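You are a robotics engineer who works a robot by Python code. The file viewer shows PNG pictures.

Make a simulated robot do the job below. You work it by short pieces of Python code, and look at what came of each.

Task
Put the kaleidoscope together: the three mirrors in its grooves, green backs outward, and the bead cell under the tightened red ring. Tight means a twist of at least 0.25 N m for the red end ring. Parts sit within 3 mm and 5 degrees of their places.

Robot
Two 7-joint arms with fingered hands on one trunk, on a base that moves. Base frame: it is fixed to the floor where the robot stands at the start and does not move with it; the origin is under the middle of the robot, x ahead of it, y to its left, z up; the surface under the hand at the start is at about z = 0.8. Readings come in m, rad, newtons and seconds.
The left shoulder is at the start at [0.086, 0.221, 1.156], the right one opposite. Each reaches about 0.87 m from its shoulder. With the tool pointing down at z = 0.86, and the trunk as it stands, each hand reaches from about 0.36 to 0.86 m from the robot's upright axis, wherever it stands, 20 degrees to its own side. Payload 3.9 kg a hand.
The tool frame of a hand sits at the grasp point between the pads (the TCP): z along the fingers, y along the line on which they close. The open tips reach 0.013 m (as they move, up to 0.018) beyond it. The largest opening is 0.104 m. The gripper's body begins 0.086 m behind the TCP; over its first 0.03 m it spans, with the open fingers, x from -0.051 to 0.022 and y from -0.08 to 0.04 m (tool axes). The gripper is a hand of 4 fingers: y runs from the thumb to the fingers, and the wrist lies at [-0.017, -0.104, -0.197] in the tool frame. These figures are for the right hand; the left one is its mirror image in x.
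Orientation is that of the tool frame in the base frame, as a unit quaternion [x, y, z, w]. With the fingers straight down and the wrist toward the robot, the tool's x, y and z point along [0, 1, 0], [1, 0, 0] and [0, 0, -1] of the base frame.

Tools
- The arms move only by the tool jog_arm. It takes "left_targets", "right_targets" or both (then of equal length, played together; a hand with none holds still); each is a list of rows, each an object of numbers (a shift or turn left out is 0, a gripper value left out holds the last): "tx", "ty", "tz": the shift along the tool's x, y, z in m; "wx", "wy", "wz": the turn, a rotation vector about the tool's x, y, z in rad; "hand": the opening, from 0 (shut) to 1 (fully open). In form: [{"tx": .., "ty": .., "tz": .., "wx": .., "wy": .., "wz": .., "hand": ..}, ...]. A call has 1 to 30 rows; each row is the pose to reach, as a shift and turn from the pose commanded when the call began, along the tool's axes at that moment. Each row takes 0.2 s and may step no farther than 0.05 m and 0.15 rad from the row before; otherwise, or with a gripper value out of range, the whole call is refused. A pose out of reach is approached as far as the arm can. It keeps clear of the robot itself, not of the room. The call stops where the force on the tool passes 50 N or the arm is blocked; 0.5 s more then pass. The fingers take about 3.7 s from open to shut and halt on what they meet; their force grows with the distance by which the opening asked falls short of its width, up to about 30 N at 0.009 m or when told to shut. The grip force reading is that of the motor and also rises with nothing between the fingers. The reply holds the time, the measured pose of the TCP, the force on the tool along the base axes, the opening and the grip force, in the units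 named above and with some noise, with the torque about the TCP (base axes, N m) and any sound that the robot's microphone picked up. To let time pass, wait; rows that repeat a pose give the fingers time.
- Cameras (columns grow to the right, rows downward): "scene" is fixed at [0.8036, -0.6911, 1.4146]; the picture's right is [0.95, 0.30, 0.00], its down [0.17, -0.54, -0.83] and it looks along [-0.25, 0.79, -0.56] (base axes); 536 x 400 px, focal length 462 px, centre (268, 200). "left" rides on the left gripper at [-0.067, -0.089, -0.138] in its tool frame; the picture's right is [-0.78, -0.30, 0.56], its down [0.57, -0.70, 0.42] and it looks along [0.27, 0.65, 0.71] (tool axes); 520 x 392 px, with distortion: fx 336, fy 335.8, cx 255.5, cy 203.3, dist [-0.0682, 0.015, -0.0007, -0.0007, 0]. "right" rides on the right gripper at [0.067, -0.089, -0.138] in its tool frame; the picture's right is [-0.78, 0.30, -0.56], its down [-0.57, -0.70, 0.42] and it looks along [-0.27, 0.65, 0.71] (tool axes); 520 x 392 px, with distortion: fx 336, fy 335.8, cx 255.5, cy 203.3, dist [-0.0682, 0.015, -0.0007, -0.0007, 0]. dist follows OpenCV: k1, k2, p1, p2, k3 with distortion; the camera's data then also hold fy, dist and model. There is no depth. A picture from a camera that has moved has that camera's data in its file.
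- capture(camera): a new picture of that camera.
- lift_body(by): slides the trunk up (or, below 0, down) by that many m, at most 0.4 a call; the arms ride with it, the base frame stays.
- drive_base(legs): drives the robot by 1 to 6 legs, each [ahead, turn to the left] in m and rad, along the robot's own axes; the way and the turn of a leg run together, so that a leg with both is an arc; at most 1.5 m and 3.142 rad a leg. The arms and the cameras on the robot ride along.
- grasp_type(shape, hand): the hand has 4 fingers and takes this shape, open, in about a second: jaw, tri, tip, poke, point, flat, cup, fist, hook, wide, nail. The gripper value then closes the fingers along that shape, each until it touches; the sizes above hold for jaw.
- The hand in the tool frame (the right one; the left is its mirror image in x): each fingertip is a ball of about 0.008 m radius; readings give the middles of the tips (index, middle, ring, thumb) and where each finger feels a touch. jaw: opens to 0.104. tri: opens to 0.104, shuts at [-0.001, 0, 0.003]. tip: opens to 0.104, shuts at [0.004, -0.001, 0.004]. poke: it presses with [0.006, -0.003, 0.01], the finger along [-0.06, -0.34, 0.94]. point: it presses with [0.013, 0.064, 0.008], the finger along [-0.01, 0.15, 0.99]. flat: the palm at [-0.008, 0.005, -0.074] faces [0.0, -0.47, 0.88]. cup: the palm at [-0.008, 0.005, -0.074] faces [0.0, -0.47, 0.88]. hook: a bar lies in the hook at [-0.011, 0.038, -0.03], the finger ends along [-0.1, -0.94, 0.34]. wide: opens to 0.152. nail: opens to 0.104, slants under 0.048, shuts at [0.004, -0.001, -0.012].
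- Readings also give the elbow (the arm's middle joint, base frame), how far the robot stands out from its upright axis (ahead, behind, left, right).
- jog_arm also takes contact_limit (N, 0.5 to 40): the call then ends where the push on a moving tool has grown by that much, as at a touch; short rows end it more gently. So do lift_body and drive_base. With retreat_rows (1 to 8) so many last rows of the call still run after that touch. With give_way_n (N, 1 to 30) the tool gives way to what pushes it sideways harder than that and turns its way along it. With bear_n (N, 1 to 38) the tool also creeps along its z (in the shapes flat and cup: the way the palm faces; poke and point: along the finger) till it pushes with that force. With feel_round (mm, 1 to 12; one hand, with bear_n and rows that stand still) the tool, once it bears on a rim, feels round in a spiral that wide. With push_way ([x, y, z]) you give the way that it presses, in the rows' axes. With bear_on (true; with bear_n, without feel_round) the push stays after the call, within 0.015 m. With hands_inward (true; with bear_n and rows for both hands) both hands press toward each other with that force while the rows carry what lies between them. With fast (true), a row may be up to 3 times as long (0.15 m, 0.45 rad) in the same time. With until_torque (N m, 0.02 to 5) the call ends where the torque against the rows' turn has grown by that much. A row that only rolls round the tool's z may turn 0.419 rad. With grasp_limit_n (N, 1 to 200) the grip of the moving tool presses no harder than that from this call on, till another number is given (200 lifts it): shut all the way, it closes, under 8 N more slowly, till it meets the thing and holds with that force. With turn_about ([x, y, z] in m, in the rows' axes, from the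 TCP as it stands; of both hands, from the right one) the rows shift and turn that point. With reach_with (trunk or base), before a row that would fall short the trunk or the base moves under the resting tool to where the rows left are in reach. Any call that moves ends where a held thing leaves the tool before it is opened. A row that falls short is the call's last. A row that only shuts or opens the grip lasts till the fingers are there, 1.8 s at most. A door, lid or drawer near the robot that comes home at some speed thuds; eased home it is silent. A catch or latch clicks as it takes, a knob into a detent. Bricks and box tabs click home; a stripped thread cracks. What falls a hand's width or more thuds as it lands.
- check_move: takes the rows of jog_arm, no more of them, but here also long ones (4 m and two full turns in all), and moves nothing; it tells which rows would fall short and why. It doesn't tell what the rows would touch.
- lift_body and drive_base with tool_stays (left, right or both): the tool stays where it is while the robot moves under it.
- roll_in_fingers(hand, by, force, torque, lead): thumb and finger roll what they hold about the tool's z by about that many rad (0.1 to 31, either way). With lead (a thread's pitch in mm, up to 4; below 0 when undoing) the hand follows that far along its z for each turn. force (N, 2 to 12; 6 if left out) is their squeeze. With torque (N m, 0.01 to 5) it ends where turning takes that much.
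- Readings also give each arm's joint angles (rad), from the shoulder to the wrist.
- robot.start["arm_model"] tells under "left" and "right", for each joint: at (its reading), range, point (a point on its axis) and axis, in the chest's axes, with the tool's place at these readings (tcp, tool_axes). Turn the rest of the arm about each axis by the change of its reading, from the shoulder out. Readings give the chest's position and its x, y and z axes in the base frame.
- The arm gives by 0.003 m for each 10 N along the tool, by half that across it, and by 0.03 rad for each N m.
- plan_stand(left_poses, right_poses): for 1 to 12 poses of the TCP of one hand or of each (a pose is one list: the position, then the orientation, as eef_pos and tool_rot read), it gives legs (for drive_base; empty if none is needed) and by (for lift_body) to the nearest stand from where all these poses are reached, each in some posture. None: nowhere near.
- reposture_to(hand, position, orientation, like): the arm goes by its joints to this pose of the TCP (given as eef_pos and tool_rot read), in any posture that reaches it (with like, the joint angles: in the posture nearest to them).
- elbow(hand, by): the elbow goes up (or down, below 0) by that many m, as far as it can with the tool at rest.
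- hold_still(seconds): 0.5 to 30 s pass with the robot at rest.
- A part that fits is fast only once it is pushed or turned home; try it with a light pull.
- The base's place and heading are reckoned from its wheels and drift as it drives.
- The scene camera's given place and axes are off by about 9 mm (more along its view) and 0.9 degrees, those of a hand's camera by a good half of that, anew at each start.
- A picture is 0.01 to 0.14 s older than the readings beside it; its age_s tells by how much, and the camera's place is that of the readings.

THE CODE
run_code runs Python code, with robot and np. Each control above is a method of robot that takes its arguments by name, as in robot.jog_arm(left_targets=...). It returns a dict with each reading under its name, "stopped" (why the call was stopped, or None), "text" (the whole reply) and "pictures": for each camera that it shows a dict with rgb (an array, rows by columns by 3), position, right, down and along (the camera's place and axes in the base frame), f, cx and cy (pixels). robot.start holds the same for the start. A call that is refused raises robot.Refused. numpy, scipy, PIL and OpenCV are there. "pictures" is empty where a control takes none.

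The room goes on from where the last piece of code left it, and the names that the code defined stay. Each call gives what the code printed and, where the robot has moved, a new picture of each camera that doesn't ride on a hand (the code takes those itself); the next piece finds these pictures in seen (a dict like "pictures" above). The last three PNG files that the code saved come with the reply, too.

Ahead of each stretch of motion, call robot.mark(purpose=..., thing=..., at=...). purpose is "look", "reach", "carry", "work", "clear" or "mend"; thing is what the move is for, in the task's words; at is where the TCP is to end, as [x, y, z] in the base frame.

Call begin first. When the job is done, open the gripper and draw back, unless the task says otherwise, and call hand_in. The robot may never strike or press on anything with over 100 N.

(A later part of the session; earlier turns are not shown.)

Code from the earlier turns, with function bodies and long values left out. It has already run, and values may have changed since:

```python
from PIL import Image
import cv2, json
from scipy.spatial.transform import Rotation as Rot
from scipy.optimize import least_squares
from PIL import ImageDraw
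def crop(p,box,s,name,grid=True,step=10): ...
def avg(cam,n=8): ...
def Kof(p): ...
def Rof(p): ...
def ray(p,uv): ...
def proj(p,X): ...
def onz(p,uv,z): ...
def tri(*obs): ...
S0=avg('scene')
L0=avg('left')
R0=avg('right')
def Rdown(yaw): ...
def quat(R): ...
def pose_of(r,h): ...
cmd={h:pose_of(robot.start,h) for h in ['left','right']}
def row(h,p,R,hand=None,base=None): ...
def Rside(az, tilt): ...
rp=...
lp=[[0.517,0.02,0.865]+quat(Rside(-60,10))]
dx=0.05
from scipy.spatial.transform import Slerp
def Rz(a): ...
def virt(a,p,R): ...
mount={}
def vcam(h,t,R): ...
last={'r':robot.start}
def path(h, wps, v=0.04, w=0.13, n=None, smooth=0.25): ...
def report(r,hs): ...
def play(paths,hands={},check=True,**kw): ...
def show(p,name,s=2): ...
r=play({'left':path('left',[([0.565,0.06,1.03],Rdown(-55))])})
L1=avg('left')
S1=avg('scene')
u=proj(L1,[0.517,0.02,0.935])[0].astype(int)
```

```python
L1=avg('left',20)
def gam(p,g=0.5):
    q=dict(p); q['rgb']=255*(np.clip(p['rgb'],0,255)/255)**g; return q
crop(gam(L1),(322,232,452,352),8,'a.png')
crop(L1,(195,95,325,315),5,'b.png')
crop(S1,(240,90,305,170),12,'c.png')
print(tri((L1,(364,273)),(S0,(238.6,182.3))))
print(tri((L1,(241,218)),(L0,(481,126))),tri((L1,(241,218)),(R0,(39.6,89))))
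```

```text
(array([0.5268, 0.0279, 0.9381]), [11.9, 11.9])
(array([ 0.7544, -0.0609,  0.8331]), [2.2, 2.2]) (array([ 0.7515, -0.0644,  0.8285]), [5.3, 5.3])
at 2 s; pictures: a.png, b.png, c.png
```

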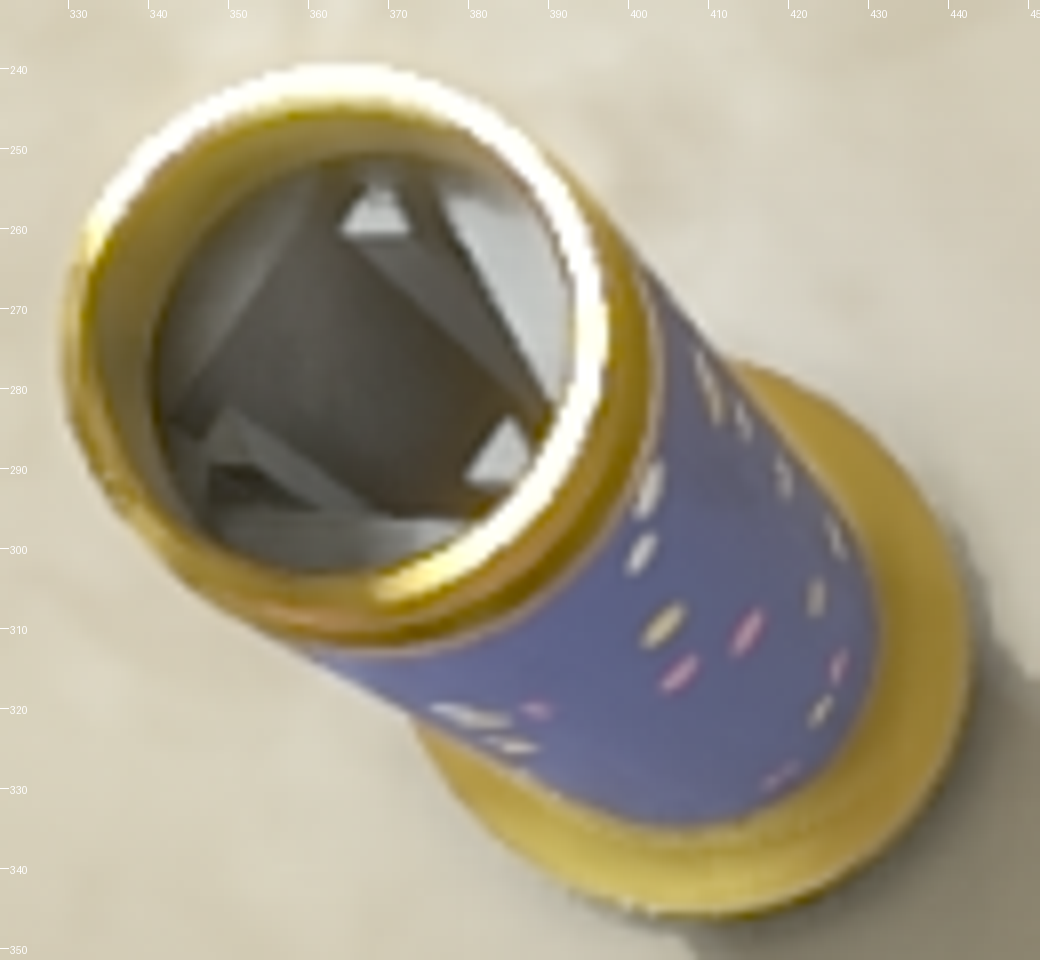

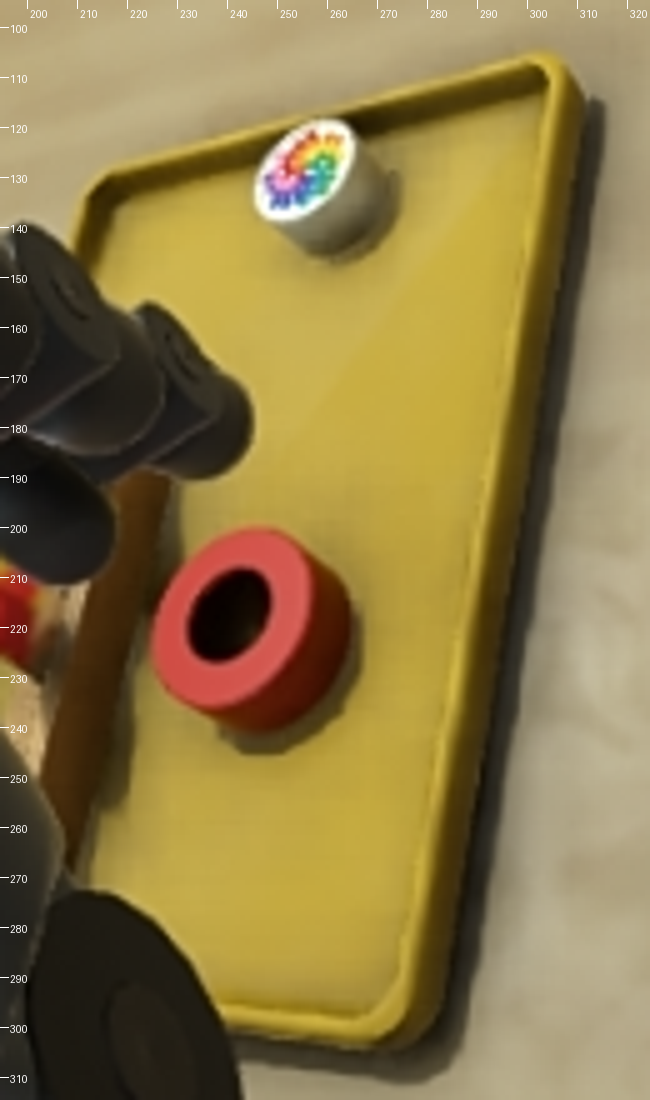

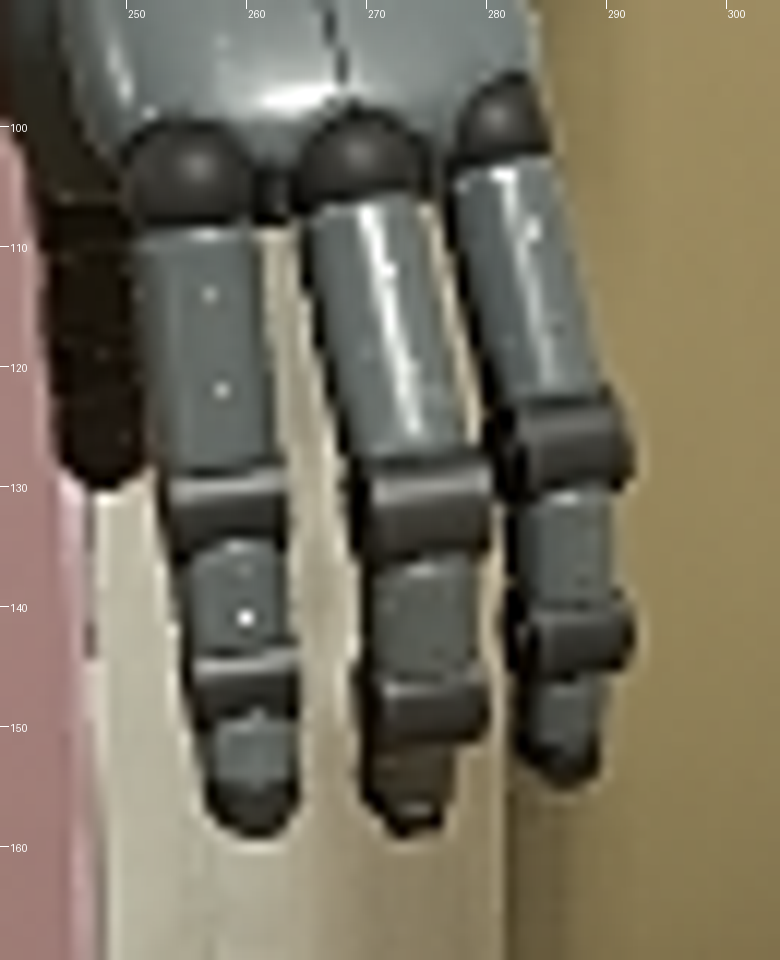

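```python
def side(ims,name):
    W=sum(i.width for i in ims);H=max(i.height for i in ims)
    o=Image.new('RGB',(W,H));x=0
    for i in ims:o.paste(i,(x,0));x+=i.width
    o.save(name)
side([crop(gam(R0,0.7),(240,145,320,225),7,'t.png'),crop(gam(L1,0.7),(180,145,260,225),7,'t.png')],'a.png')
side([crop(R0,(360,0,500,130),5,'t.png'),crop(L1,(0,20,110,150),5,'t.png')],'b.png')
side([crop(gam(S0,.7),(60,200,190,275),6,'t.png'),crop(gam(S0,.7),(245,30,330,80),6,'t.png')],'c.png')
import os; os.remove('t.png')
```

```text
at 2 s; pictures: a.png, b.png, c.png
```

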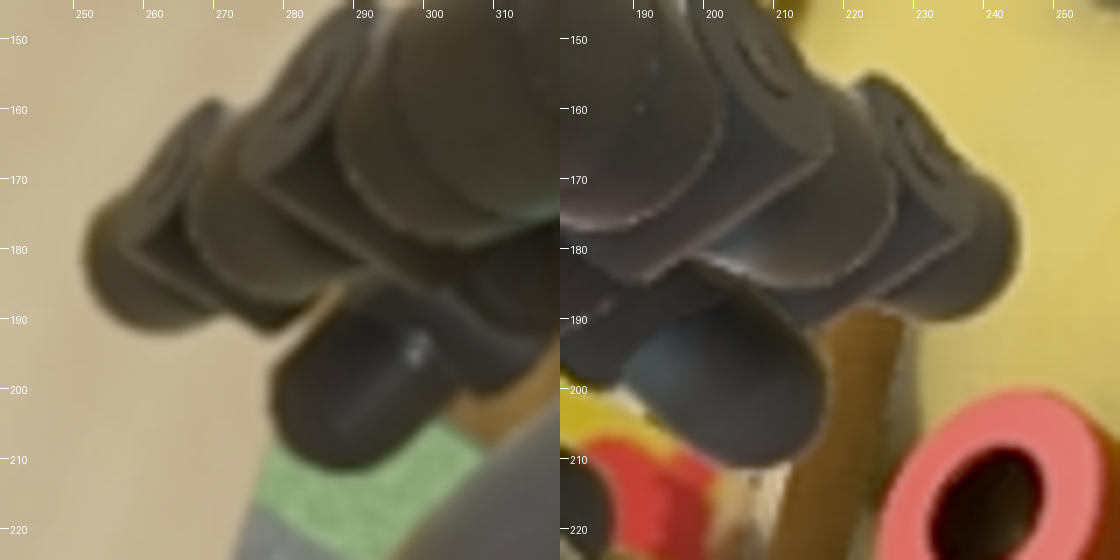

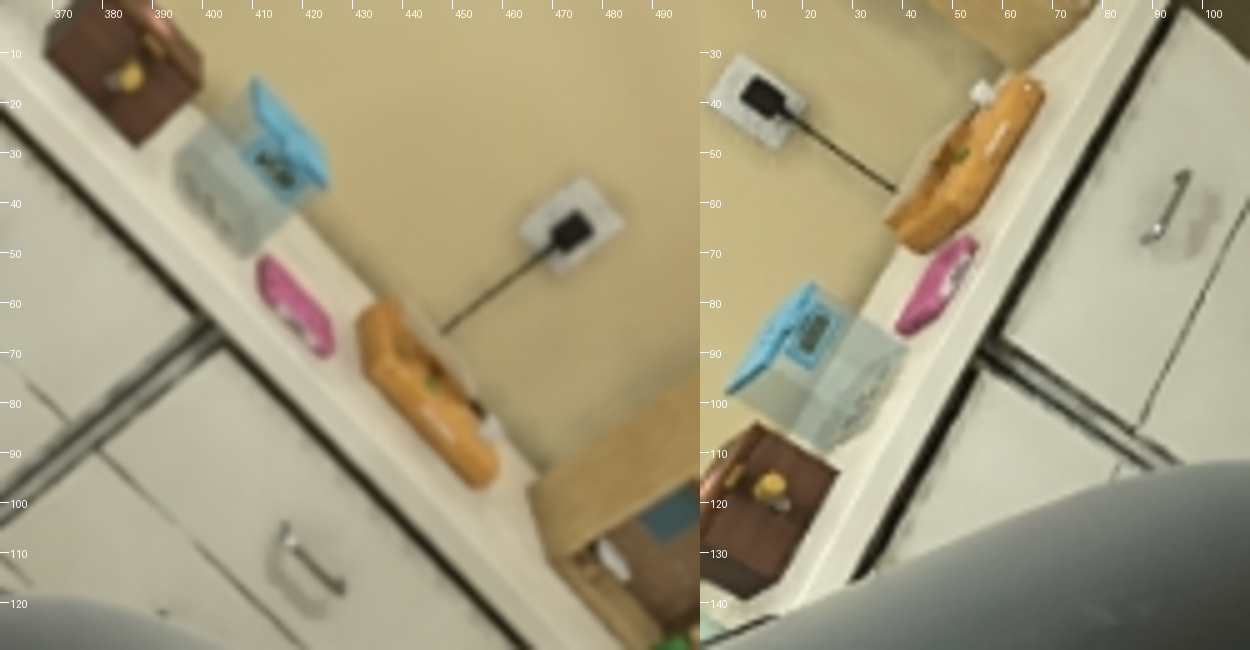

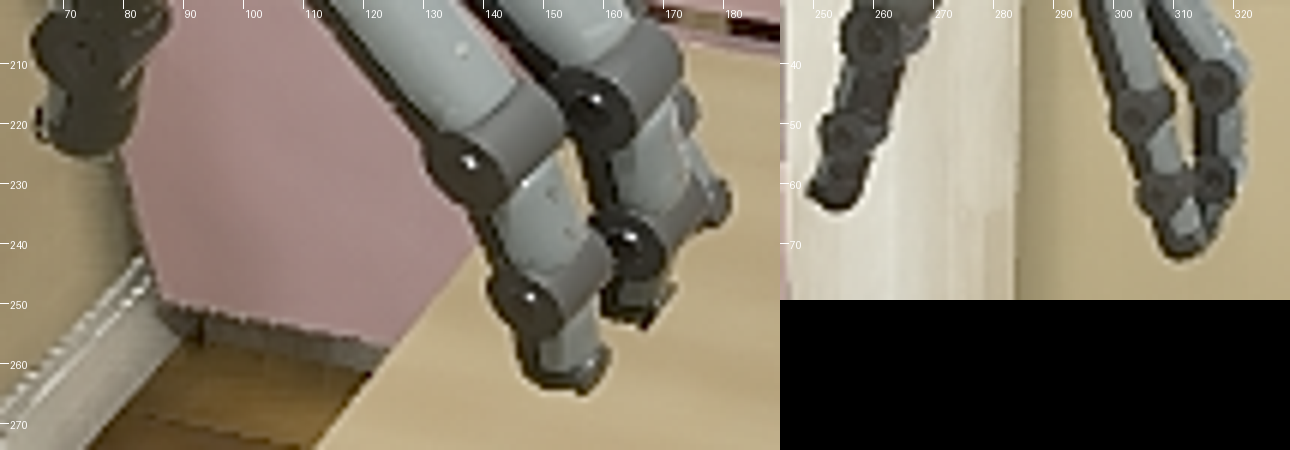

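```python
views={'S0':('scene',S0,0),'L0':('left',L0,0),'R0':('right',R0,0),'L1':('left',L1,0)}
obs=[] # (view,name,uv,sigma)
def add(name,sig=0.5,**kw):
    for v,uv in kw.items():
        obs[:]=[o for o in obs if not(o[0]==v and o[1]==name)]
        obs.append((v,name,np.array(uv,float),sig))
add('M1L',L0=(387.6,89.5),S0=(384.6,222.8));add('M1R',L0=(405,76.5),S0=(383.3,232))
add('M2L',L0=(423.7,62.3),R0=(70.2,5.2),S0=(381.7,241.5));add('M2R',L0=(442,48.7),R0=(88.7,18.7),S0=(380.3,251.8))
add('M3L',L0=(461.2,33.7),R0=(106.7,32.8),S0=(378.9,262.2));add('M3R',L0=(480.3,19.5),R0=(124.3,46),S0=(377.3,274))
add('M3bL',.8,L0=(470,85),R0=(91.7,81));add('M3bR',.8,L0=(486.5,72),R0=(106.7,92),S0=(368,314.5))
add('M1bL',.8,L0=(405.2,131.5),R0=(26,33.5));add('M1bR',.8,L0=(420.2,120),R0=(42.5,45))
add('rk1',.7,L0=(498,71),R0=(109,100),S0=(361.3,319));add('rk2',.7,L0=(492,63.5),R0=(116,94),S0=(373.5,321))
add('ring',.4,L0=(480.7,125.6),R0=(39.8,88.5),S0=(335.6,283),L1=(240.5,217.5))
add('cell',.4,R0=(139.3,150.6),S0=(326,352.8),L1=(255.4,128.7))
add('tubetop',.5,S0=(238.5,182),L1=(362.8,273))
add('tubebase',1,S0=(240.7,237.2),L1=(406.5,310.5))
add('plug',R0=(473.8,45.6),L1=(12.2,38.6));add('lock',R0=(385.6,14.6),L1=(13.8,116.6));add('box',.7,R0=(386.7,29.2),L1=(27.7,113.7))
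add('grn',.7,R0=(446.3,76),L1=(51.7,50.3));add('wh',.7,R0=(457.5,85),L1=(56,38));add('drw',.7,R0=(404.3,68.3),L1=(59.7,86.8))
known=[] # (view,X,uv,sigma)
def tips(r,h): 
    p,R=pose_of(r,h); return p+np.array(r[h+'_fingertips'])@R.T
r1=last['r']
t=tips(r1,'left')
for X,uv in zip(t,[(260.4,155.2),(273.3,155),(285.8,151.2),(248,126.3)]): known.append(('S0',X,np.array(uv),0.8))
known+= [('L1',t[0],np.array([233.7,178.8]),1.5),('L1',t[1],np.array([206.3,200]),1.5)]
t=tips(robot.start,'left'); known+=[('S0',t[3],np.array([253.7,60.6]),.8),('S0',t[0],np.array([311.2,68.5]),.8)]
t=tips(robot.start,'right'); known+=[('S0',t[3],np.array([73.3,219]),1.2),('S0',t[2],np.array([152.3,257.7]),1.2),('S0',t[1],np.array([164.5,247]),1.2)]
known+= [('R0',t[0],np.array([262.7,180.8]),1.5),('R0',t[1],np.array([289,200.7]),1.5)]
cams=['scene','left','right']
cal={c:np.zeros(6) for c in cams}; cal['odo']=np.zeros(6); PT={}; VE={}
def corr(p,c,stand=1,cal=cal,ve=None):
    e=cal[c] if ve is None else cal[c]+ve
    R=Rof(p); pos=p['position']+R@e[3:]; R=R@Rot.from_rotvec(e[:3]).as_matrix()
    if stand==0 or c=='scene':
        Ro=Rot.from_rotvec(cal['odo'][:3]).as_matrix(); pos=Ro@pos+cal['odo'][3:]; R=Ro@R
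    q=dict(p); q['position']=pos; q['right'],q['down'],q['along']=R.T; return q
def fproj(q,X):
    Xc=(np.atleast_2d(X)-q['position'])@np.array([q['right'],q['down'],q['along']]).T
    x=Xc[:,0]/Xc[:,2];y=Xc[:,1]/Xc[:,2]
    if 'dist' in q:
        k1,k2,p1,p2,k3=q['dist'];r2=x*x+y*y;f=1+k1*r2+k2*r2*r2
        x,y=x*f+2*p1*x*y+p2*(r2+2*x*x),y*f+p1*(r2+2*y*y)+2*p2*x*y
    return np.c_[q['f']*x+q['cx'],q.get('fy',q['f'])*y+q['cy']]
extra=lambda P:[(P['tubetop']-P['tubebase'])[:2]/0.0005,np.array([P['M1L'][2]-P['M3R'][2],P['M1bL'][2]-P['M3bR'][2]])/0.0007]
known1=[]
def BA(odo_sig=1e-5,verbose=True):
    names=sorted(set(o[1] for o in obs if sum(x[1]==o[1] for x in obs)>1))
    for n in names:
        if n not in PT: PT[n]=tri(*[(corr(views[v][1],views[v][0],views[v][2]),uv) for v,m,uv,s in obs if m==n])[0]
    hv=[v for v in views if views[v][0]!='scene']
    x0=np.concatenate([cal[c] for c in cams+['odo']]+[VE.get(v,np.zeros(6)) for v in hv]+[PT[n] for n in names])
    def unpack(x):
        C={c:x[6*i:6*i+6] for i,c in enumerate(cams+['odo'])}
        V={v:x[24+6*i:30+6*i] for i,v in enumerate(hv)}; k=24+6*len(hv)
        return C,V,{n:x[k+3*i:k+3*i+3] for i,n in enumerate(names)}
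    def res(x,det=False):
        C,V,Pn=unpack(x); Q={v:corr(p,c,s,C,V.get(v)) for v,(c,p,s) in views.items()}
        out=[];lab=[]
        for v in views:
            oo=[o for o in obs if o[0]==v and o[1] in Pn]
            if not oo: continue
            e=fproj(Q[v],[Pn[o[1]] for o in oo])-[o[2] for o in oo]
            out.append((e/np.array([o[3] for o in oo])[:,None]).ravel()); lab+=[(v,o[1],ee) for o,ee in zip(oo,e)]
        Ro=Rot.from_rotvec(C['odo'][:3]).as_matrix()
        for v,X,uv,s in known:
            e=fproj(Q[v],Ro@X+C['odo'][3:])[0]-uv; out.append(e/s); lab.append((v,'tip',e))
        for v,X,uv,s in known1:
            e=fproj(Q[v],X)[0]-uv; out.append(e/s); lab.append((v,'tip1',e))
        if det: return lab
        out+=[C['scene']/np.r_[[.016]*3,[.009]*3],C['left']/np.r_[[.009]*3,[.004]*3],C['right']/np.r_[[.009]*3,[.004]*3],C['odo']/(odo_sig*np.array([.1,.1,2,1,1,.05]))]
        out+=[V[v]/np.r_[[.001]*3,[.0003]*3] for v in hv]
        out+=extra(Pn)
        return np.concatenate(out)
    s=least_squares(res,x0,x_scale=0.001,loss='soft_l1',f_scale=2)
    C,V,Pn=unpack(s.x); cal.update(C);VE.update(V);PT.update(Pn)
    sd=np.sqrt(np.diag(np.linalg.pinv(s.jac.T@s.jac))); Cs,Vs,Ps=unpack(sd)
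    if verbose:
        print('cost',s.cost)
        for c in C: print(c,np.round(np.degrees(C[c][:3]),2),np.round(C[c][3:]*1000,1),'sd',np.round(np.degrees(Cs[c][:3]),2),np.round(Cs[c][3:]*1000,1))
        for n in Pn: print(n,Pn[n],np.round(Ps[n]*1000,1))
        for l in res(s.x,True):
            if np.linalg.norm(l[2])>1.0: print('res',l[0],l[1],np.round(l[2],1))
def V(v): return corr(views[v][1],views[v][0],views[v][2],cal,VE.get(v))
BA()
```

```text
cost 16.768318982455224
scene [0.4  0.72 0.52] [ 6.7 -3.4  7. ] sd [0.19 0.2  0.19] [2.8 2.4 3.1]
left [-0.03  0.45  0.3 ] [5.4 2.3 1.4] sd [0.23 0.2  0.16] [1.1 1.2 1.5]
right [ 0.18 -0.12  0.12] [ 5.9  3.5 -7.8] sd [0.26 0.28 0.15] [1.5 1.3 2.5]
odo [-0. -0. -0.] [ 0. -0.  0.] sd [0. 0. 0.] [0. 0. 0.]
M1L [0.8156 0.0106 0.9228] [1.3 1.2 1.3]
M1R [ 0.8158 -0.0161  0.9224] [1.3 1.2 1.4]
M1bL [0.8125 0.0105 0.8309] [1.9 1.5 1.7]
M1bR [ 0.8136 -0.016   0.8306] [2.2 1.4 2.3]
M2L [ 0.8155 -0.0442  0.9225] [1.3 1.2 1.3]
M2R [ 0.816  -0.0712  0.9223] [1.3 1.2 1.3]
M3L [ 0.8159 -0.099   0.9228] [1.4 1.2 1.3]
M3R [ 0.8163 -0.1262  0.9225] [1.4 1.2 1.3]
M3bL [ 0.8138 -0.0992  0.8296] [2.2 1.4 2.3]
M3bR [ 0.8132 -0.1261  0.831 ] [1.7 1.3 1.7]
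box [ 2.3086 -0.7119  0.8078] [57.5 20.8 13.1]
cell [ 0.7602 -0.2188  0.8275] [1.5 1.1 1.6]
drw [ 2.2525 -0.9132  0.7534] [58.9 28.2 15.4]
grn [ 2.3694 -1.1415  0.8479] [70.7 39.8 14.3]
lock [ 2.276  -0.6479  0.8574] [51.4 17.3 10.8]
plug [ 2.6177 -1.2017  1.0033] [83.5 43.9 10.7]
ring [ 0.7485 -0.0638  0.8271] [1.3 1.  1.3]
rk1 [ 0.804  -0.1368  0.8294] [1.7 1.3 1.7]
rk2 [ 0.8207 -0.139   0.8323] [1.9 1.4 1.8]
tubebase [0.5305 0.0365 0.8051] [0.9 0.8 2.7]
tubetop [0.5305 0.0364 0.9426] [0.8 0.7 1.3]
wh [ 2.3636 -1.2215  0.8608] [72.7 44.  14.3]
res S0 rk2 [-1.4 -0.2]
res L0 rk2 [-1.4 -0.1]
res S0 tip [1.1 0.7]
res R0 tip [0.9 0.9]
at 2 s; pictures: none, as the robot has not moved
```

```python
def rect(q,c,half=0.03,ppm=16,ax=None,g=0.5,circles=(),polys=(),tick=5,halfy=None):
    # picture of the plane through c; right = ax[0], up = ax[1]
    ax=np.array([[1,0,0],[0,1,0.]]) if ax is None else np.array(ax)
    halfy=halfy or half
    N=int(2*half*1000*ppm);M=int(2*halfy*1000*ppm); a=(np.arange(N)+.5)/ppm/1000-half; b=halfy-(np.arange(M)+.5)/ppm/1000
    A,B=np.meshgrid(a,b); X=np.array(c)+A.reshape(-1,1)*ax[0]+B.reshape(-1,1)*ax[1]
    uv=fproj(q,X).reshape(M,N,2).astype(np.float32)
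    im=cv2.remap(gam(q,g)['rgb'].astype(np.float32),uv[...,0],uv[...,1],cv2.INTER_CUBIC)
    im=Image.fromarray(np.clip(im,0,255).astype(np.uint8)); d=ImageDraw.Draw(im)
    T=lambda x,y:((x+half)*1000*ppm,(halfy-y)*1000*ppm)
    for k in range(-int(max(half,halfy)*1000)//tick*tick,int(max(half,halfy)*1000)+1,tick):
        x,y=T(k/1000,k/1000); d.line([(x,0),(x,7)],fill='cyan');d.text((x+2,7),str(k),fill='cyan');d.line([(0,y),(7,y)],fill='cyan');d.text((9,y-5),str(k),fill='cyan')
    x,y=T(0,0); d.line([(x-6,y),(x+6,y)],fill='red');d.line([(x,y-6),(x,y+6)],fill='red')
    for r_ in circles:
        for t in np.arange(0,6.283,.06): 
            x,y=T(r_*np.cos(t),r_*np.sin(t)); d.ellipse([x-1,y-1,x+1,y+1],fill='red')
    for pl in polys: d.line([T(*p[:2]) for p in list(pl)+[pl[0]]],fill='magenta')
    return im
q=V('L1');tt=PT['tubetop']
rect(q,tt,g=.8,circles=[.021,.024]).save('a.png')
rect(q,tt-[0,0,.015],circles=[.021]).save('b.png')
rect(q,[tt[0],tt[1],.806],half=.05,ppm=8,g=.8,circles=[.025,.035]).save('c.png')
```

```text
at 2 s; pictures: a.png, b.png, c.png
```

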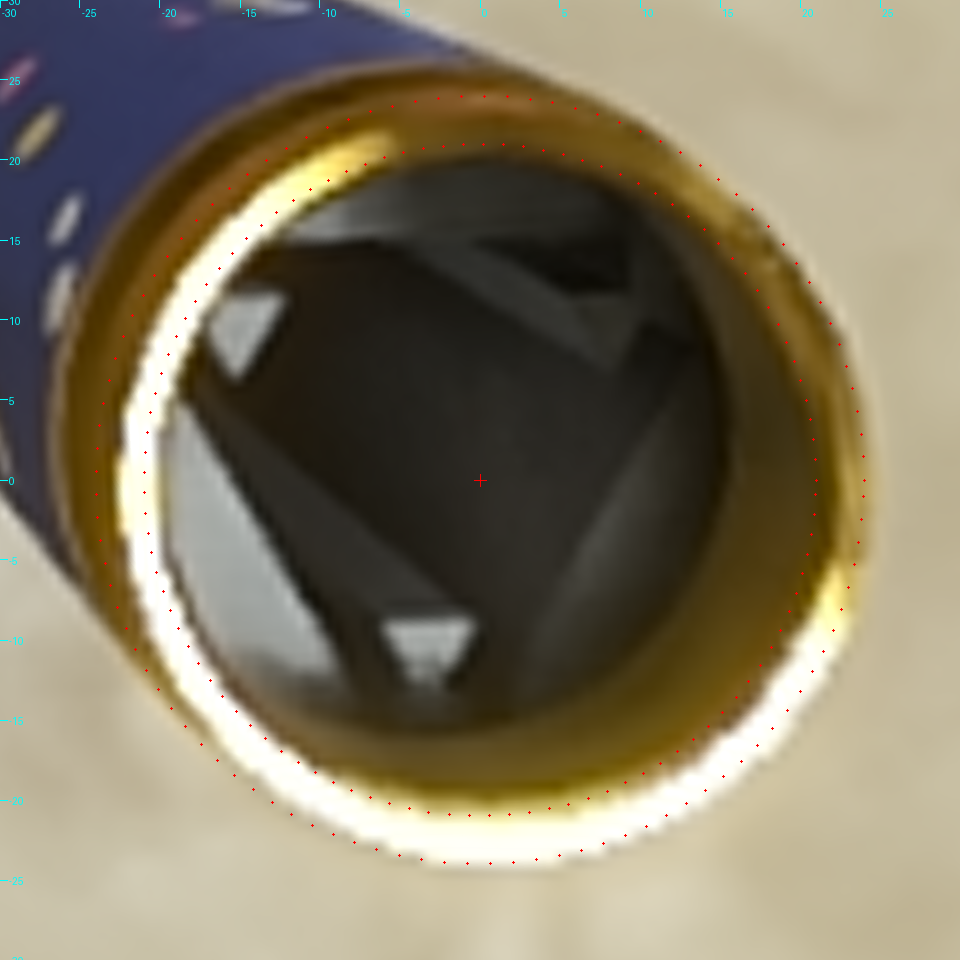

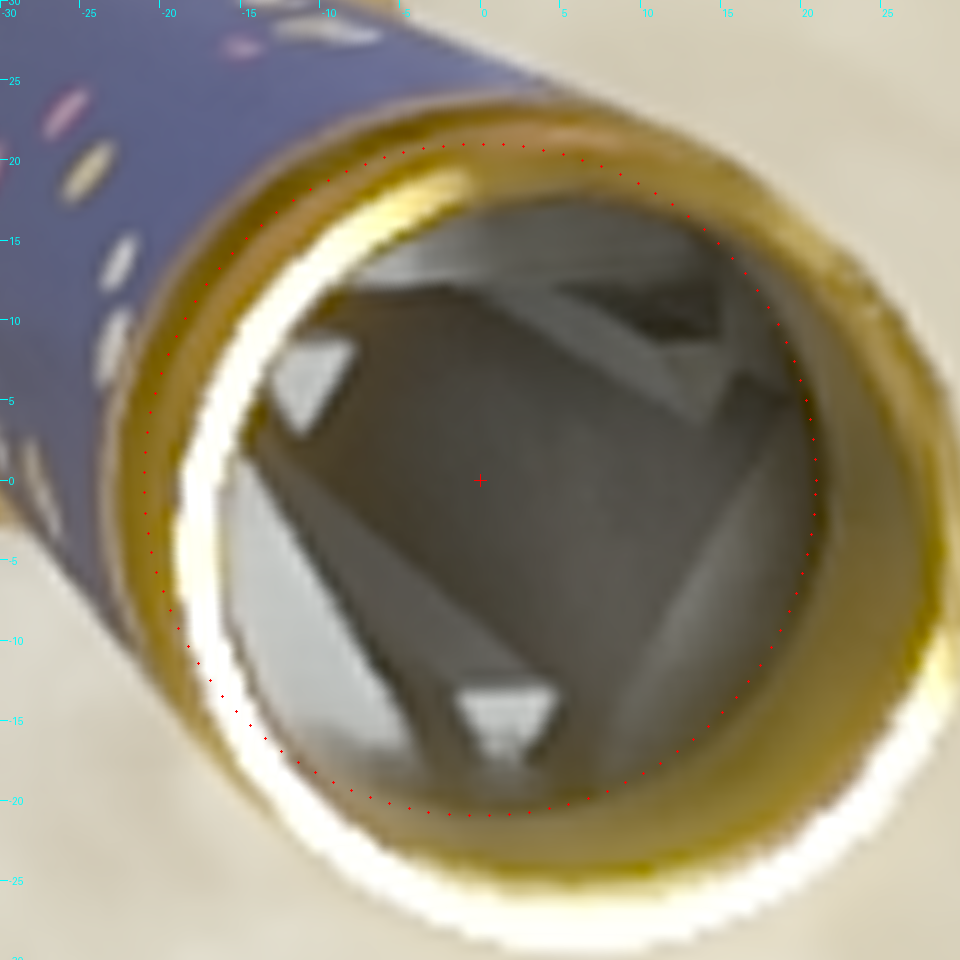

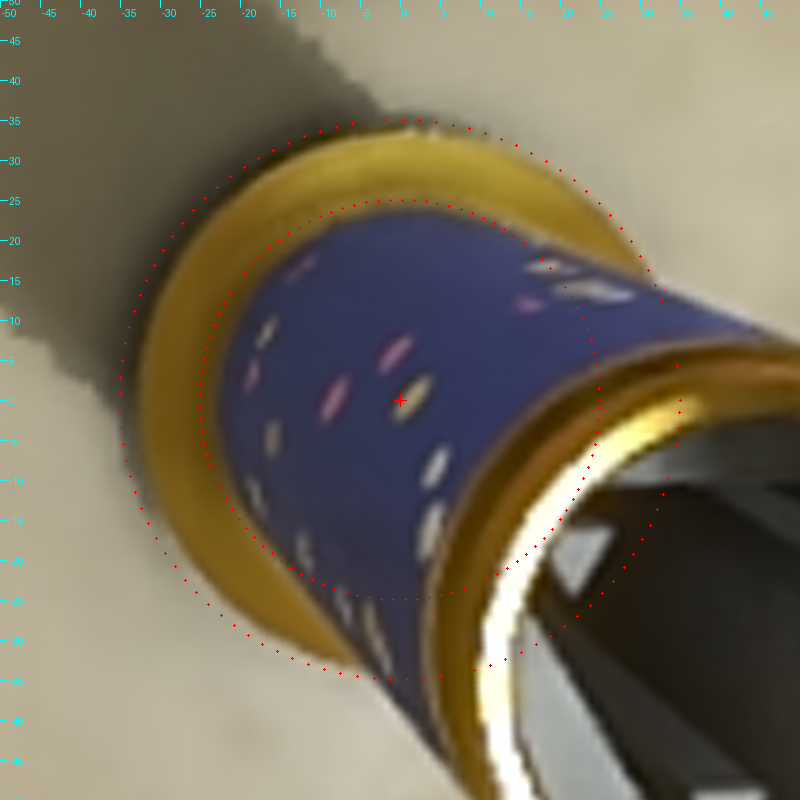

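```python
t,R=pose_of(r1,'left'); print('mount from L1',R.T@(L1['position']-t),np.degrees(Rot.from_matrix(mount['left'][1].T@R.T@Rof(L1)).as_rotvec()))
robot.mark(purpose='reach',thing='kaleidoscope tube',at=[0.541,0.168,1.03])
r=robot.drive_base(legs=[[0,0.2]]); last['r']=r; r2=r
print(r['text'])
for h in cmd: cmd[h]=pose_of(r,h)
L2=avg('left');R2=avg('right');S2=avg('scene')
for h,p in [('left',L2),('right',R2)]:
    t,R=pose_of(r,h); print('mount',h,R.T@(p['position']-t),np.degrees(Rot.from_matrix(mount[h][1].T@R.T@Rof(p)).as_rotvec()))
show(L2,'a.png');show(R2,'b.png')
```

```text
mount from L1 [-0.0655 -0.0889 -0.1385] [ 0.0272  0.0895 -0.0585]
clock: 3.7
left_eef_pos: [0.541, 0.17, 1.0288]
left_tool_rot: [0.918, 0.396, 0.0, 0.001]
left_wrist_force: [0.1, 0.3, 0.8]
left_ft_torque: [-0.03, 0.04, 0.01]
left_opening: 0.1038
left_grasp_force: 0.1
left_shape: jaw
left_fingertips: [[-0.0122, 0.0592, 0.003], [0.0113, 0.06, 0.0039], [0.0348, 0.0598, 0.0003], [0.0002, -0.0602, 0.0014]]
left_joint angles: [0.866, 0.714, -0.464, 1.984, 1.187, -1.529, 0.119]
left_elbow: [0.2335, 0.4222, 1.0357]
right_eef_pos: [0.5851, -0.2221, 1.101]
right_tool_rot: [0.635, 0.773, 0.001, 0.0]
right_wrist_force: [-0.6, -0.2, -0.5]
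right_ft_torque: [-0.01, 0.01, 0.01]
right_opening: 0.1036
right_grasp_force: 0.1
right_shape: jaw
right_fingertips: [[0.0112, 0.0591, 0.0028], [-0.0111, 0.0606, 0.0038], [-0.0351, 0.0597, -0.0007], [-0.0006, -0.0595, 0.0011]]
right_joint angles: [0.803, 1.909, -0.536, 2.213, 1.564, -1.089, 0.768]
right_elbow: [0.201, -0.464, 1.2547]
trunk travel left (down, up): [-0.601, 0.339]
robot x, y, heading: [-0.0004, 0.0005, 0.196]
stands out: [0.641, 0.241, 0.443, 0.571]
chest position: [0.0007, -0.0006, 1.1477]
chest axes: [[0.9804, 0.1969, -0.0002], [-0.1969, 0.9804, -0.0005], [0.0001, 0.0005, 1.0]]
mount left [-0.0673 -0.0887 -0.1399] [0.0152 0.2149 0.1875]
mount right [ 0.0685 -0.0899 -0.1377] [ 0.0026  0.1123 -0.0186]
at 4 s; pictures: scene, a.png, b.png
```

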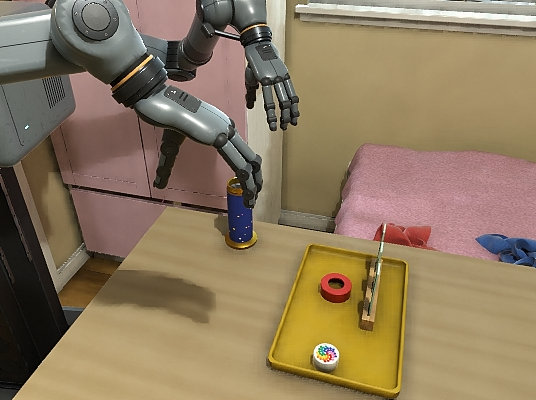

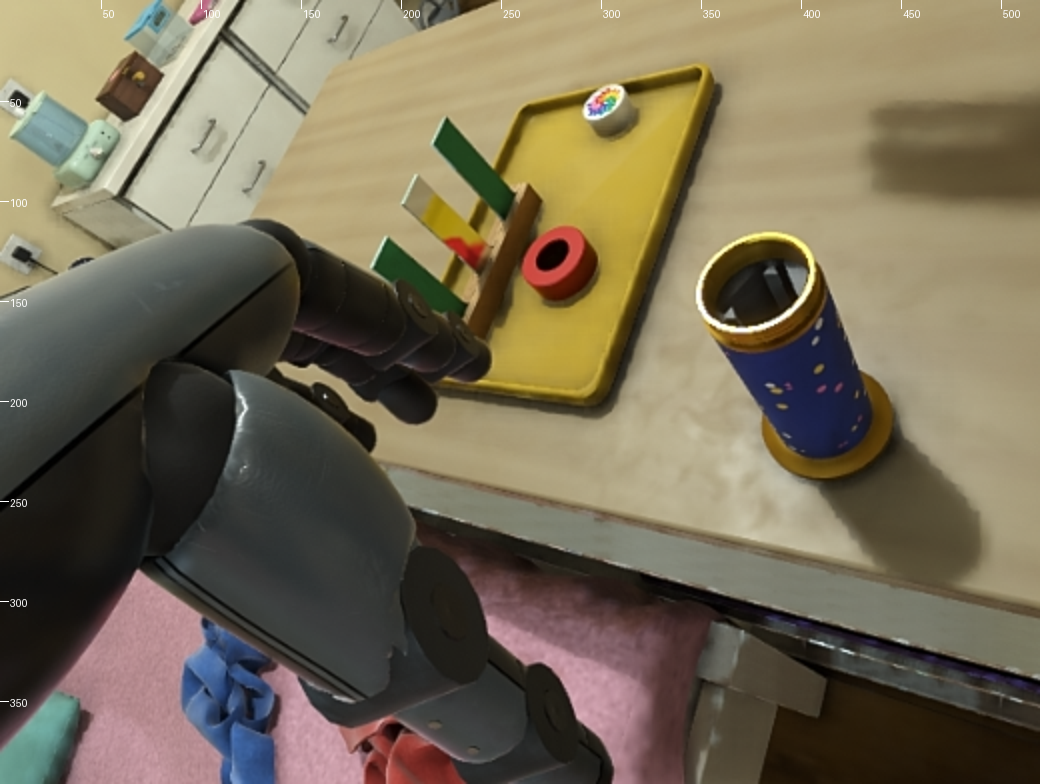

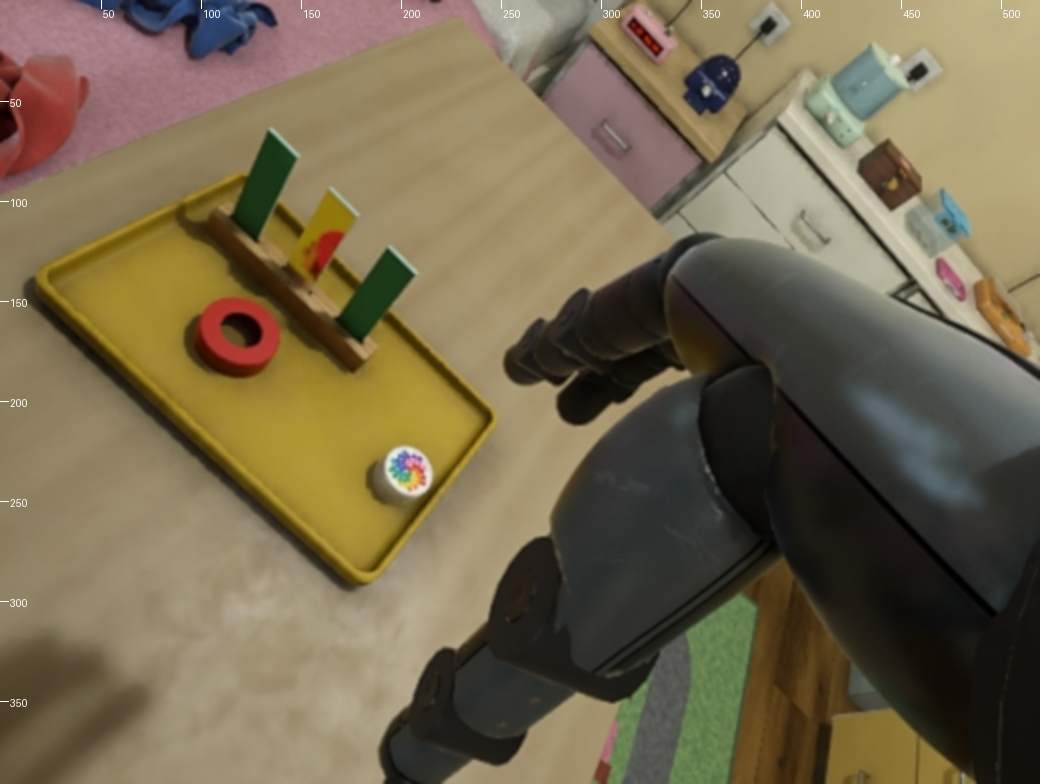

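```python
for i in range(3):
    r=robot.capture(camera='left');p=r['pictures']['left'];print(p['position'],p['along'],p['age_s'])
print(r.keys(),r['text'])
views['L2']=('left',L2,1);views['R2']=('right',R2,1)
def overlay(v,box,s,name,g=1.0,names=None):
    q=V(v); im=crop(gam(q,g),box,s,name); d=ImageDraw.Draw(im)
    for n in names or PT:
        if (PT[n]-q['position'])@q['along']<0.02: continue
        u=(fproj(q,PT[n])[0]-box[:2]+.5)*s
        d.ellipse([u[0]-2,u[1]-2,u[0]+2,u[1]+2],outline='magenta')
    im.save(name); return im
overlay('L2',(175,30,335,170),7,'a.png');overlay('R2',(85,55,225,260),6,'b.png');overlay('L2',(340,105,455,245),7,'c.png',.6)
for v in ['L2','R2']: print(v,{n:np.round(fproj(V(v),PT[n])[0],1).tolist() for n in PT})
```

```text
[0.4302 0.1822 1.1686] [ 0.6515 -0.2539 -0.7149] 0.048
[0.4302 0.1822 1.1686] [ 0.6515 -0.2539 -0.7149] 0.048
[0.4302 0.1822 1.1686] [ 0.6515 -0.2539 -0.7149] 0.048
dict_keys(['stopped', 'text', 'taken', 'pictures']) taken
L2 {'M1L': [183.9, 134.6], 'M1R': [191.6, 118.9], 'M1bL': [225.8, 167.1], 'M1bR': [231.6, 152.9], 'M2L': [199.6, 102.7], 'M2R': [206.8, 87.8], 'M3L': [214.0, 72.7], 'M3R': [220.9, 58.8], 'M3bL': [250.2, 110.7], 'M3bR': [255.7, 97.2], 'box': [81.0, 37.6], 'cell': [299.8, 51.5], 'drw': [112.9, 14.4], 'grn': [108.5, -23.1], 'lock': [68.5, 38.6], 'plug': [71.9, -38.5], 'ring': [274.7, 127.9], 'rk1': [262.5, 92.2], 'rk2': [254.6, 91.1], 'tubebase': [411.7, 210.9], 'tubetop': [375.4, 140.7], 'wh': [113.9, -35.2]}
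R2 {'M1L': [132.5, 63.2], 'M1R': [147.1, 77.8], 'M1bL': [113.2, 107.7], 'M1bR': [126.5, 120.0], 'M2L': [162.2, 93.0], 'M2R': [176.9, 107.5], 'M3L': [191.9, 122.1], 'M3R': [206.4, 136.5], 'M3bL': [166.0, 158.9], 'M3bR': [178.7, 171.0], 'box': [442.9, 105.8], 'cell': [202.1, 234.5], 'drw': [457.0, 145.7], 'grn': [500.1, 157.4], 'lock': [443.8, 92.1], 'plug': [531.3, 129.5], 'ring': [118.4, 164.5], 'rk1': [179.8, 179.4], 'rk2': [187.9, 173.9], 'tubebase': [-109.4, 212.3], 'tubetop': [-157.4, 134.3], 'wh': [511.4, 167.6]}
at 4 s; pictures: a.png, b.png, c.png
```

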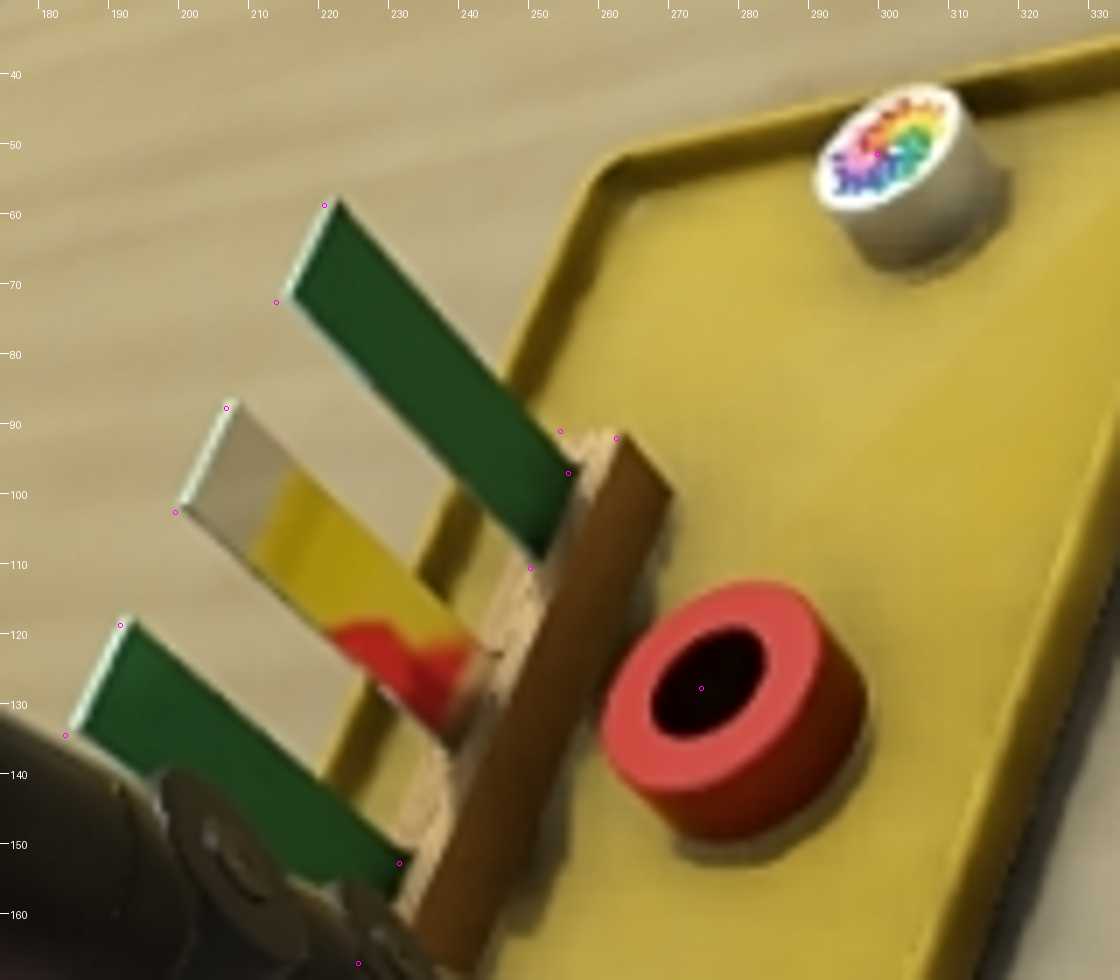

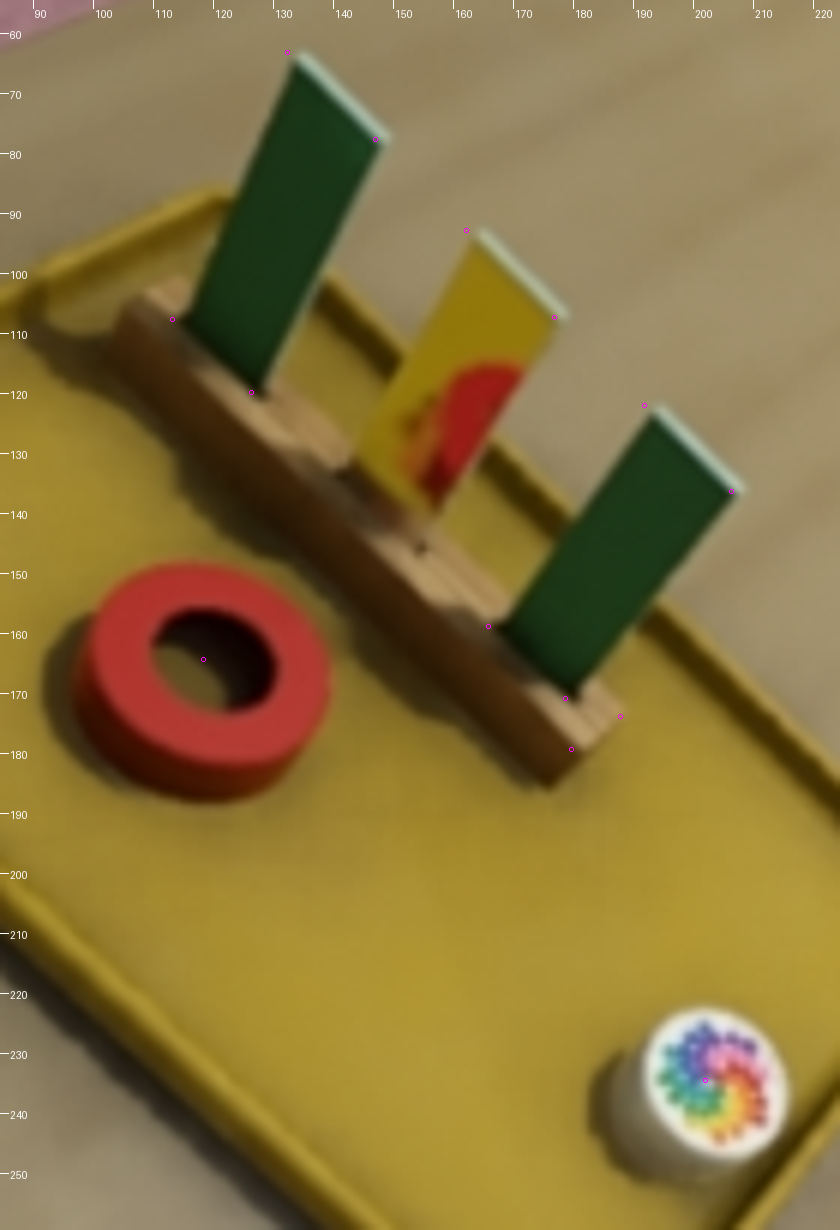

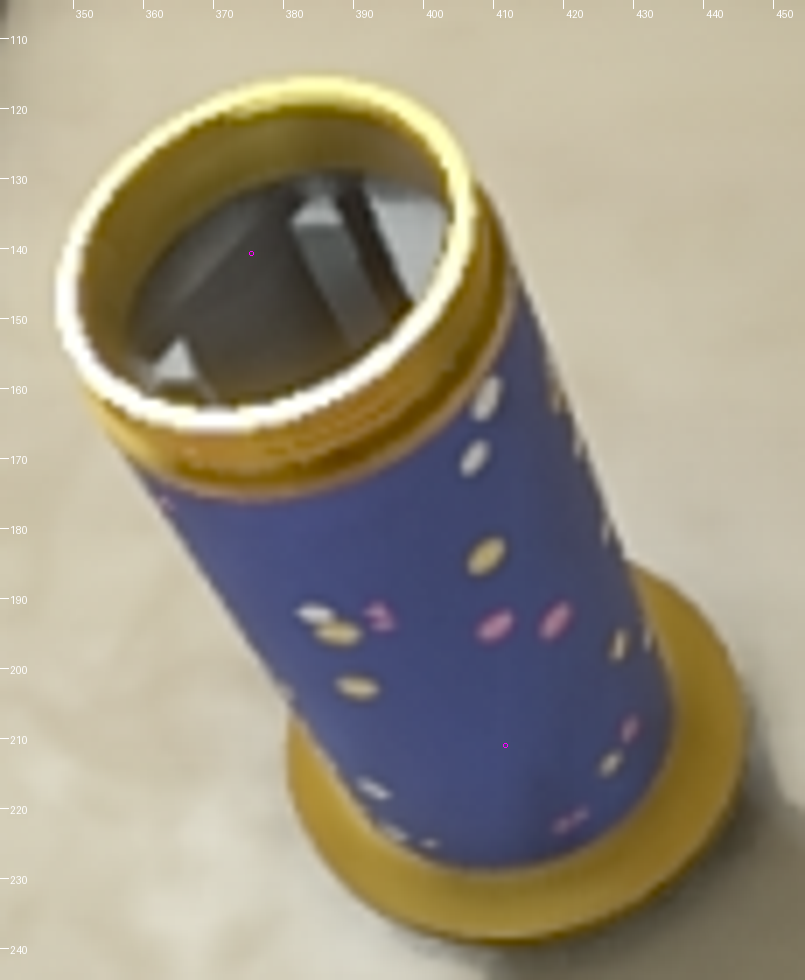

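```python
am=robot.start['arm_model']
for h,p in [('left',L0),('right',R0)]:
    Rc=np.array(robot.start['chest axes']).T
    t=np.array([0,0,1.1477])+Rc@am[h]['tcp']; R=Rc@np.array(am[h]['tool_axes']).T
    print(h,R.T@(p['position']-t)); print(R.T@Rof(p))
print(L1['position'],Rof(L1))
a=robot.capture(camera='left')['pictures']['left']['rgb'];b=robot.capture(camera='left')['pictures']['left']['rgb'];print(np.abs(np.array(a,float)-b).mean())
add('M1L',L2=(185.2,133.7),R2=(134.3,63.4));add('M1R',L2=(192.9,117.6),R2=(149,77.9))
add('M2L',L2=(200.4,101.8),R2=(164.3,92.8));add('M2R',L2=(208,86.6),R2=(179,107.2))
add('M3L',L2=(215.3,71.7),R2=(193.8,121.9));add('M3R',L2=(222.3,57.7),R2=(208.3,136.3))
add('M3bL',.8,L2=(251.7,110),R2=(167.8,159));add('M3bR',.8,L2=(257,96.2),R2=(180.3,171))
add('M1bL',.8,R2=(115,108));add('M1bR',.8,L2=(233,151.8),R2=(128,120.3))
add('rk1',.7,L2=(263.7,91.1),R2=(181.3,179.8))
add('ring',.4,L2=(275.7,126.8),R2=(120,164.4));add('cell',.4,L2=(301.4,50.5),R2=(203.8,234.7))
add('tubetop',.5,L2=(377.2,139.6));add('tubebase',1,L2=(412.8,209.8))
add('s1',.3,L1=(401.7,300.5),L2=(407.3,169.8));add('s2',.3,L1=(404.4,309.6),L2=(409,183.9));add('s3',.3,L1=(406.4,315.8),L2=(410.3,194));add('s4',.3,L1=(414.8,310.5),L2=(418.9,193.2))
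add('s5',.4,L1=(385.6,324.7),L2=(390.6,202.7));add('s6',.4,L1=(424,320.2),L2=(426.7,213.5))
add('postA',.4,L1=(368.6,258.3),L2=(384.9,134.7))
BA(odo_sig=0.002)
```

```text
left [-0.0675 -0.0893 -0.1385]
[[-0.7757  0.5725  0.2655]
 [-0.2959 -0.7015  0.6483]
 [ 0.5574  0.4243  0.7136]]
right [ 0.0685 -0.0891 -0.1383]
[[-0.7754 -0.5737 -0.2641]
 [ 0.2985 -0.7014  0.6472]
 [-0.5565  0.423   0.7151]]
[0.4587 0.0923 1.169 ] [[-0.8064  0.0646  0.5878]
 [-0.2026  0.9037 -0.3772]
 [-0.5556 -0.4232 -0.7157]]
10.821229068550497
cost 22.15258588949142
scene [0.32 0.7  0.43] [ 7.2 -4.4  5.5] sd [0.18 0.2  0.17] [2.8 2.2 3. ]
left [-0.2   0.34  0.2 ] [5.5 1.5 0.9] sd [0.2  0.17 0.14] [1.  1.1 1.1]
right [ 0.22 -0.18  0.17] [ 5.6  4.1 -7.6] sd [0.22 0.23 0.13] [1.3 1.1 1.8]
odo [-0.   -0.   -0.09] [-0.1 -0.7  0. ] sd [0.01 0.01 0.09] [0.6 1.2 0.1]
M1L [0.8162 0.0095 0.9224] [1.4 1.1 1.2]
M1R [ 0.8164 -0.0174  0.9223] [1.5 1.1 1.2]
M1bL [0.8132 0.0093 0.8304] [1.9 1.4 1.6]
M1bR [ 0.8141 -0.0172  0.8301] [2.  1.3 1.9]
M2L [ 0.8164 -0.0453  0.9224] [1.5 1.1 1.2]
M2R [ 0.8167 -0.0725  0.9223] [1.5 1.1 1.2]
M3L [ 0.8166 -0.1003  0.9226] [1.5 1.2 1.2]
M3R [ 0.8169 -0.1275  0.9223] [1.6 1.2 1.2]
M3bL [ 0.8147 -0.1005  0.8287] [2.1 1.4 1.9]
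M3bR [ 0.8139 -0.1274  0.8305] [1.8 1.3 1.6]
box [ 2.3432 -0.7242  0.8008] [47.3 17.7 10.8]
cell [ 0.7606 -0.2203  0.8269] [1.7 1.3 1.4]
drw [ 2.287  -0.9295  0.7448] [48.6 23.6 12.6]
grn [ 2.4118 -1.1654  0.8398] [58.1 33.  11.7]
lock [ 2.3089 -0.6588  0.8516] [40.9 14.5  8.6]
plug [ 2.6721 -1.2305  0.9981] [66.5 35.4  8.7]
postA [0.5324 0.0194 0.9261] [1.1 1.2 2. ]
ring [ 0.749  -0.065   0.8268] [1.4 1.1 1.2]
rk1 [ 0.8046 -0.1382  0.8288] [1.8 1.3 1.6]
rk2 [ 0.8215 -0.1403  0.8317] [2.1 1.4 1.7]
s1 [0.5104 0.0461 0.9155] [1.  1.  1.8]
s2 [0.5124 0.0491 0.8963] [1.  1.  1.9]
s3 [0.5141 0.0513 0.8808] [1.  1.  2.1]
s4 [0.5099 0.0451 0.8707] [1.  1.1 2.2]
s5 [0.531  0.0592 0.8749] [1.1 1.  2.3]
s6 [0.5103 0.0459 0.8263] [1.1 1.2 2.9]
tubebase [0.5304 0.035  0.8045] [1.  1.  2.2]
tubetop [0.5304 0.0348 0.9422] [0.9 0.9 1.1]
wh [ 2.4071 -1.2479  0.8527] [59.7 36.4 11.7]
res S0 rk2 [-1.4 -0.2]
res L0 rk2 [-1.3 -0.1]
res S0 tip [1.3 0.6]
res R0 tip [1.2 0.6]
at 4 s; pictures: none, as the robot has not moved
```

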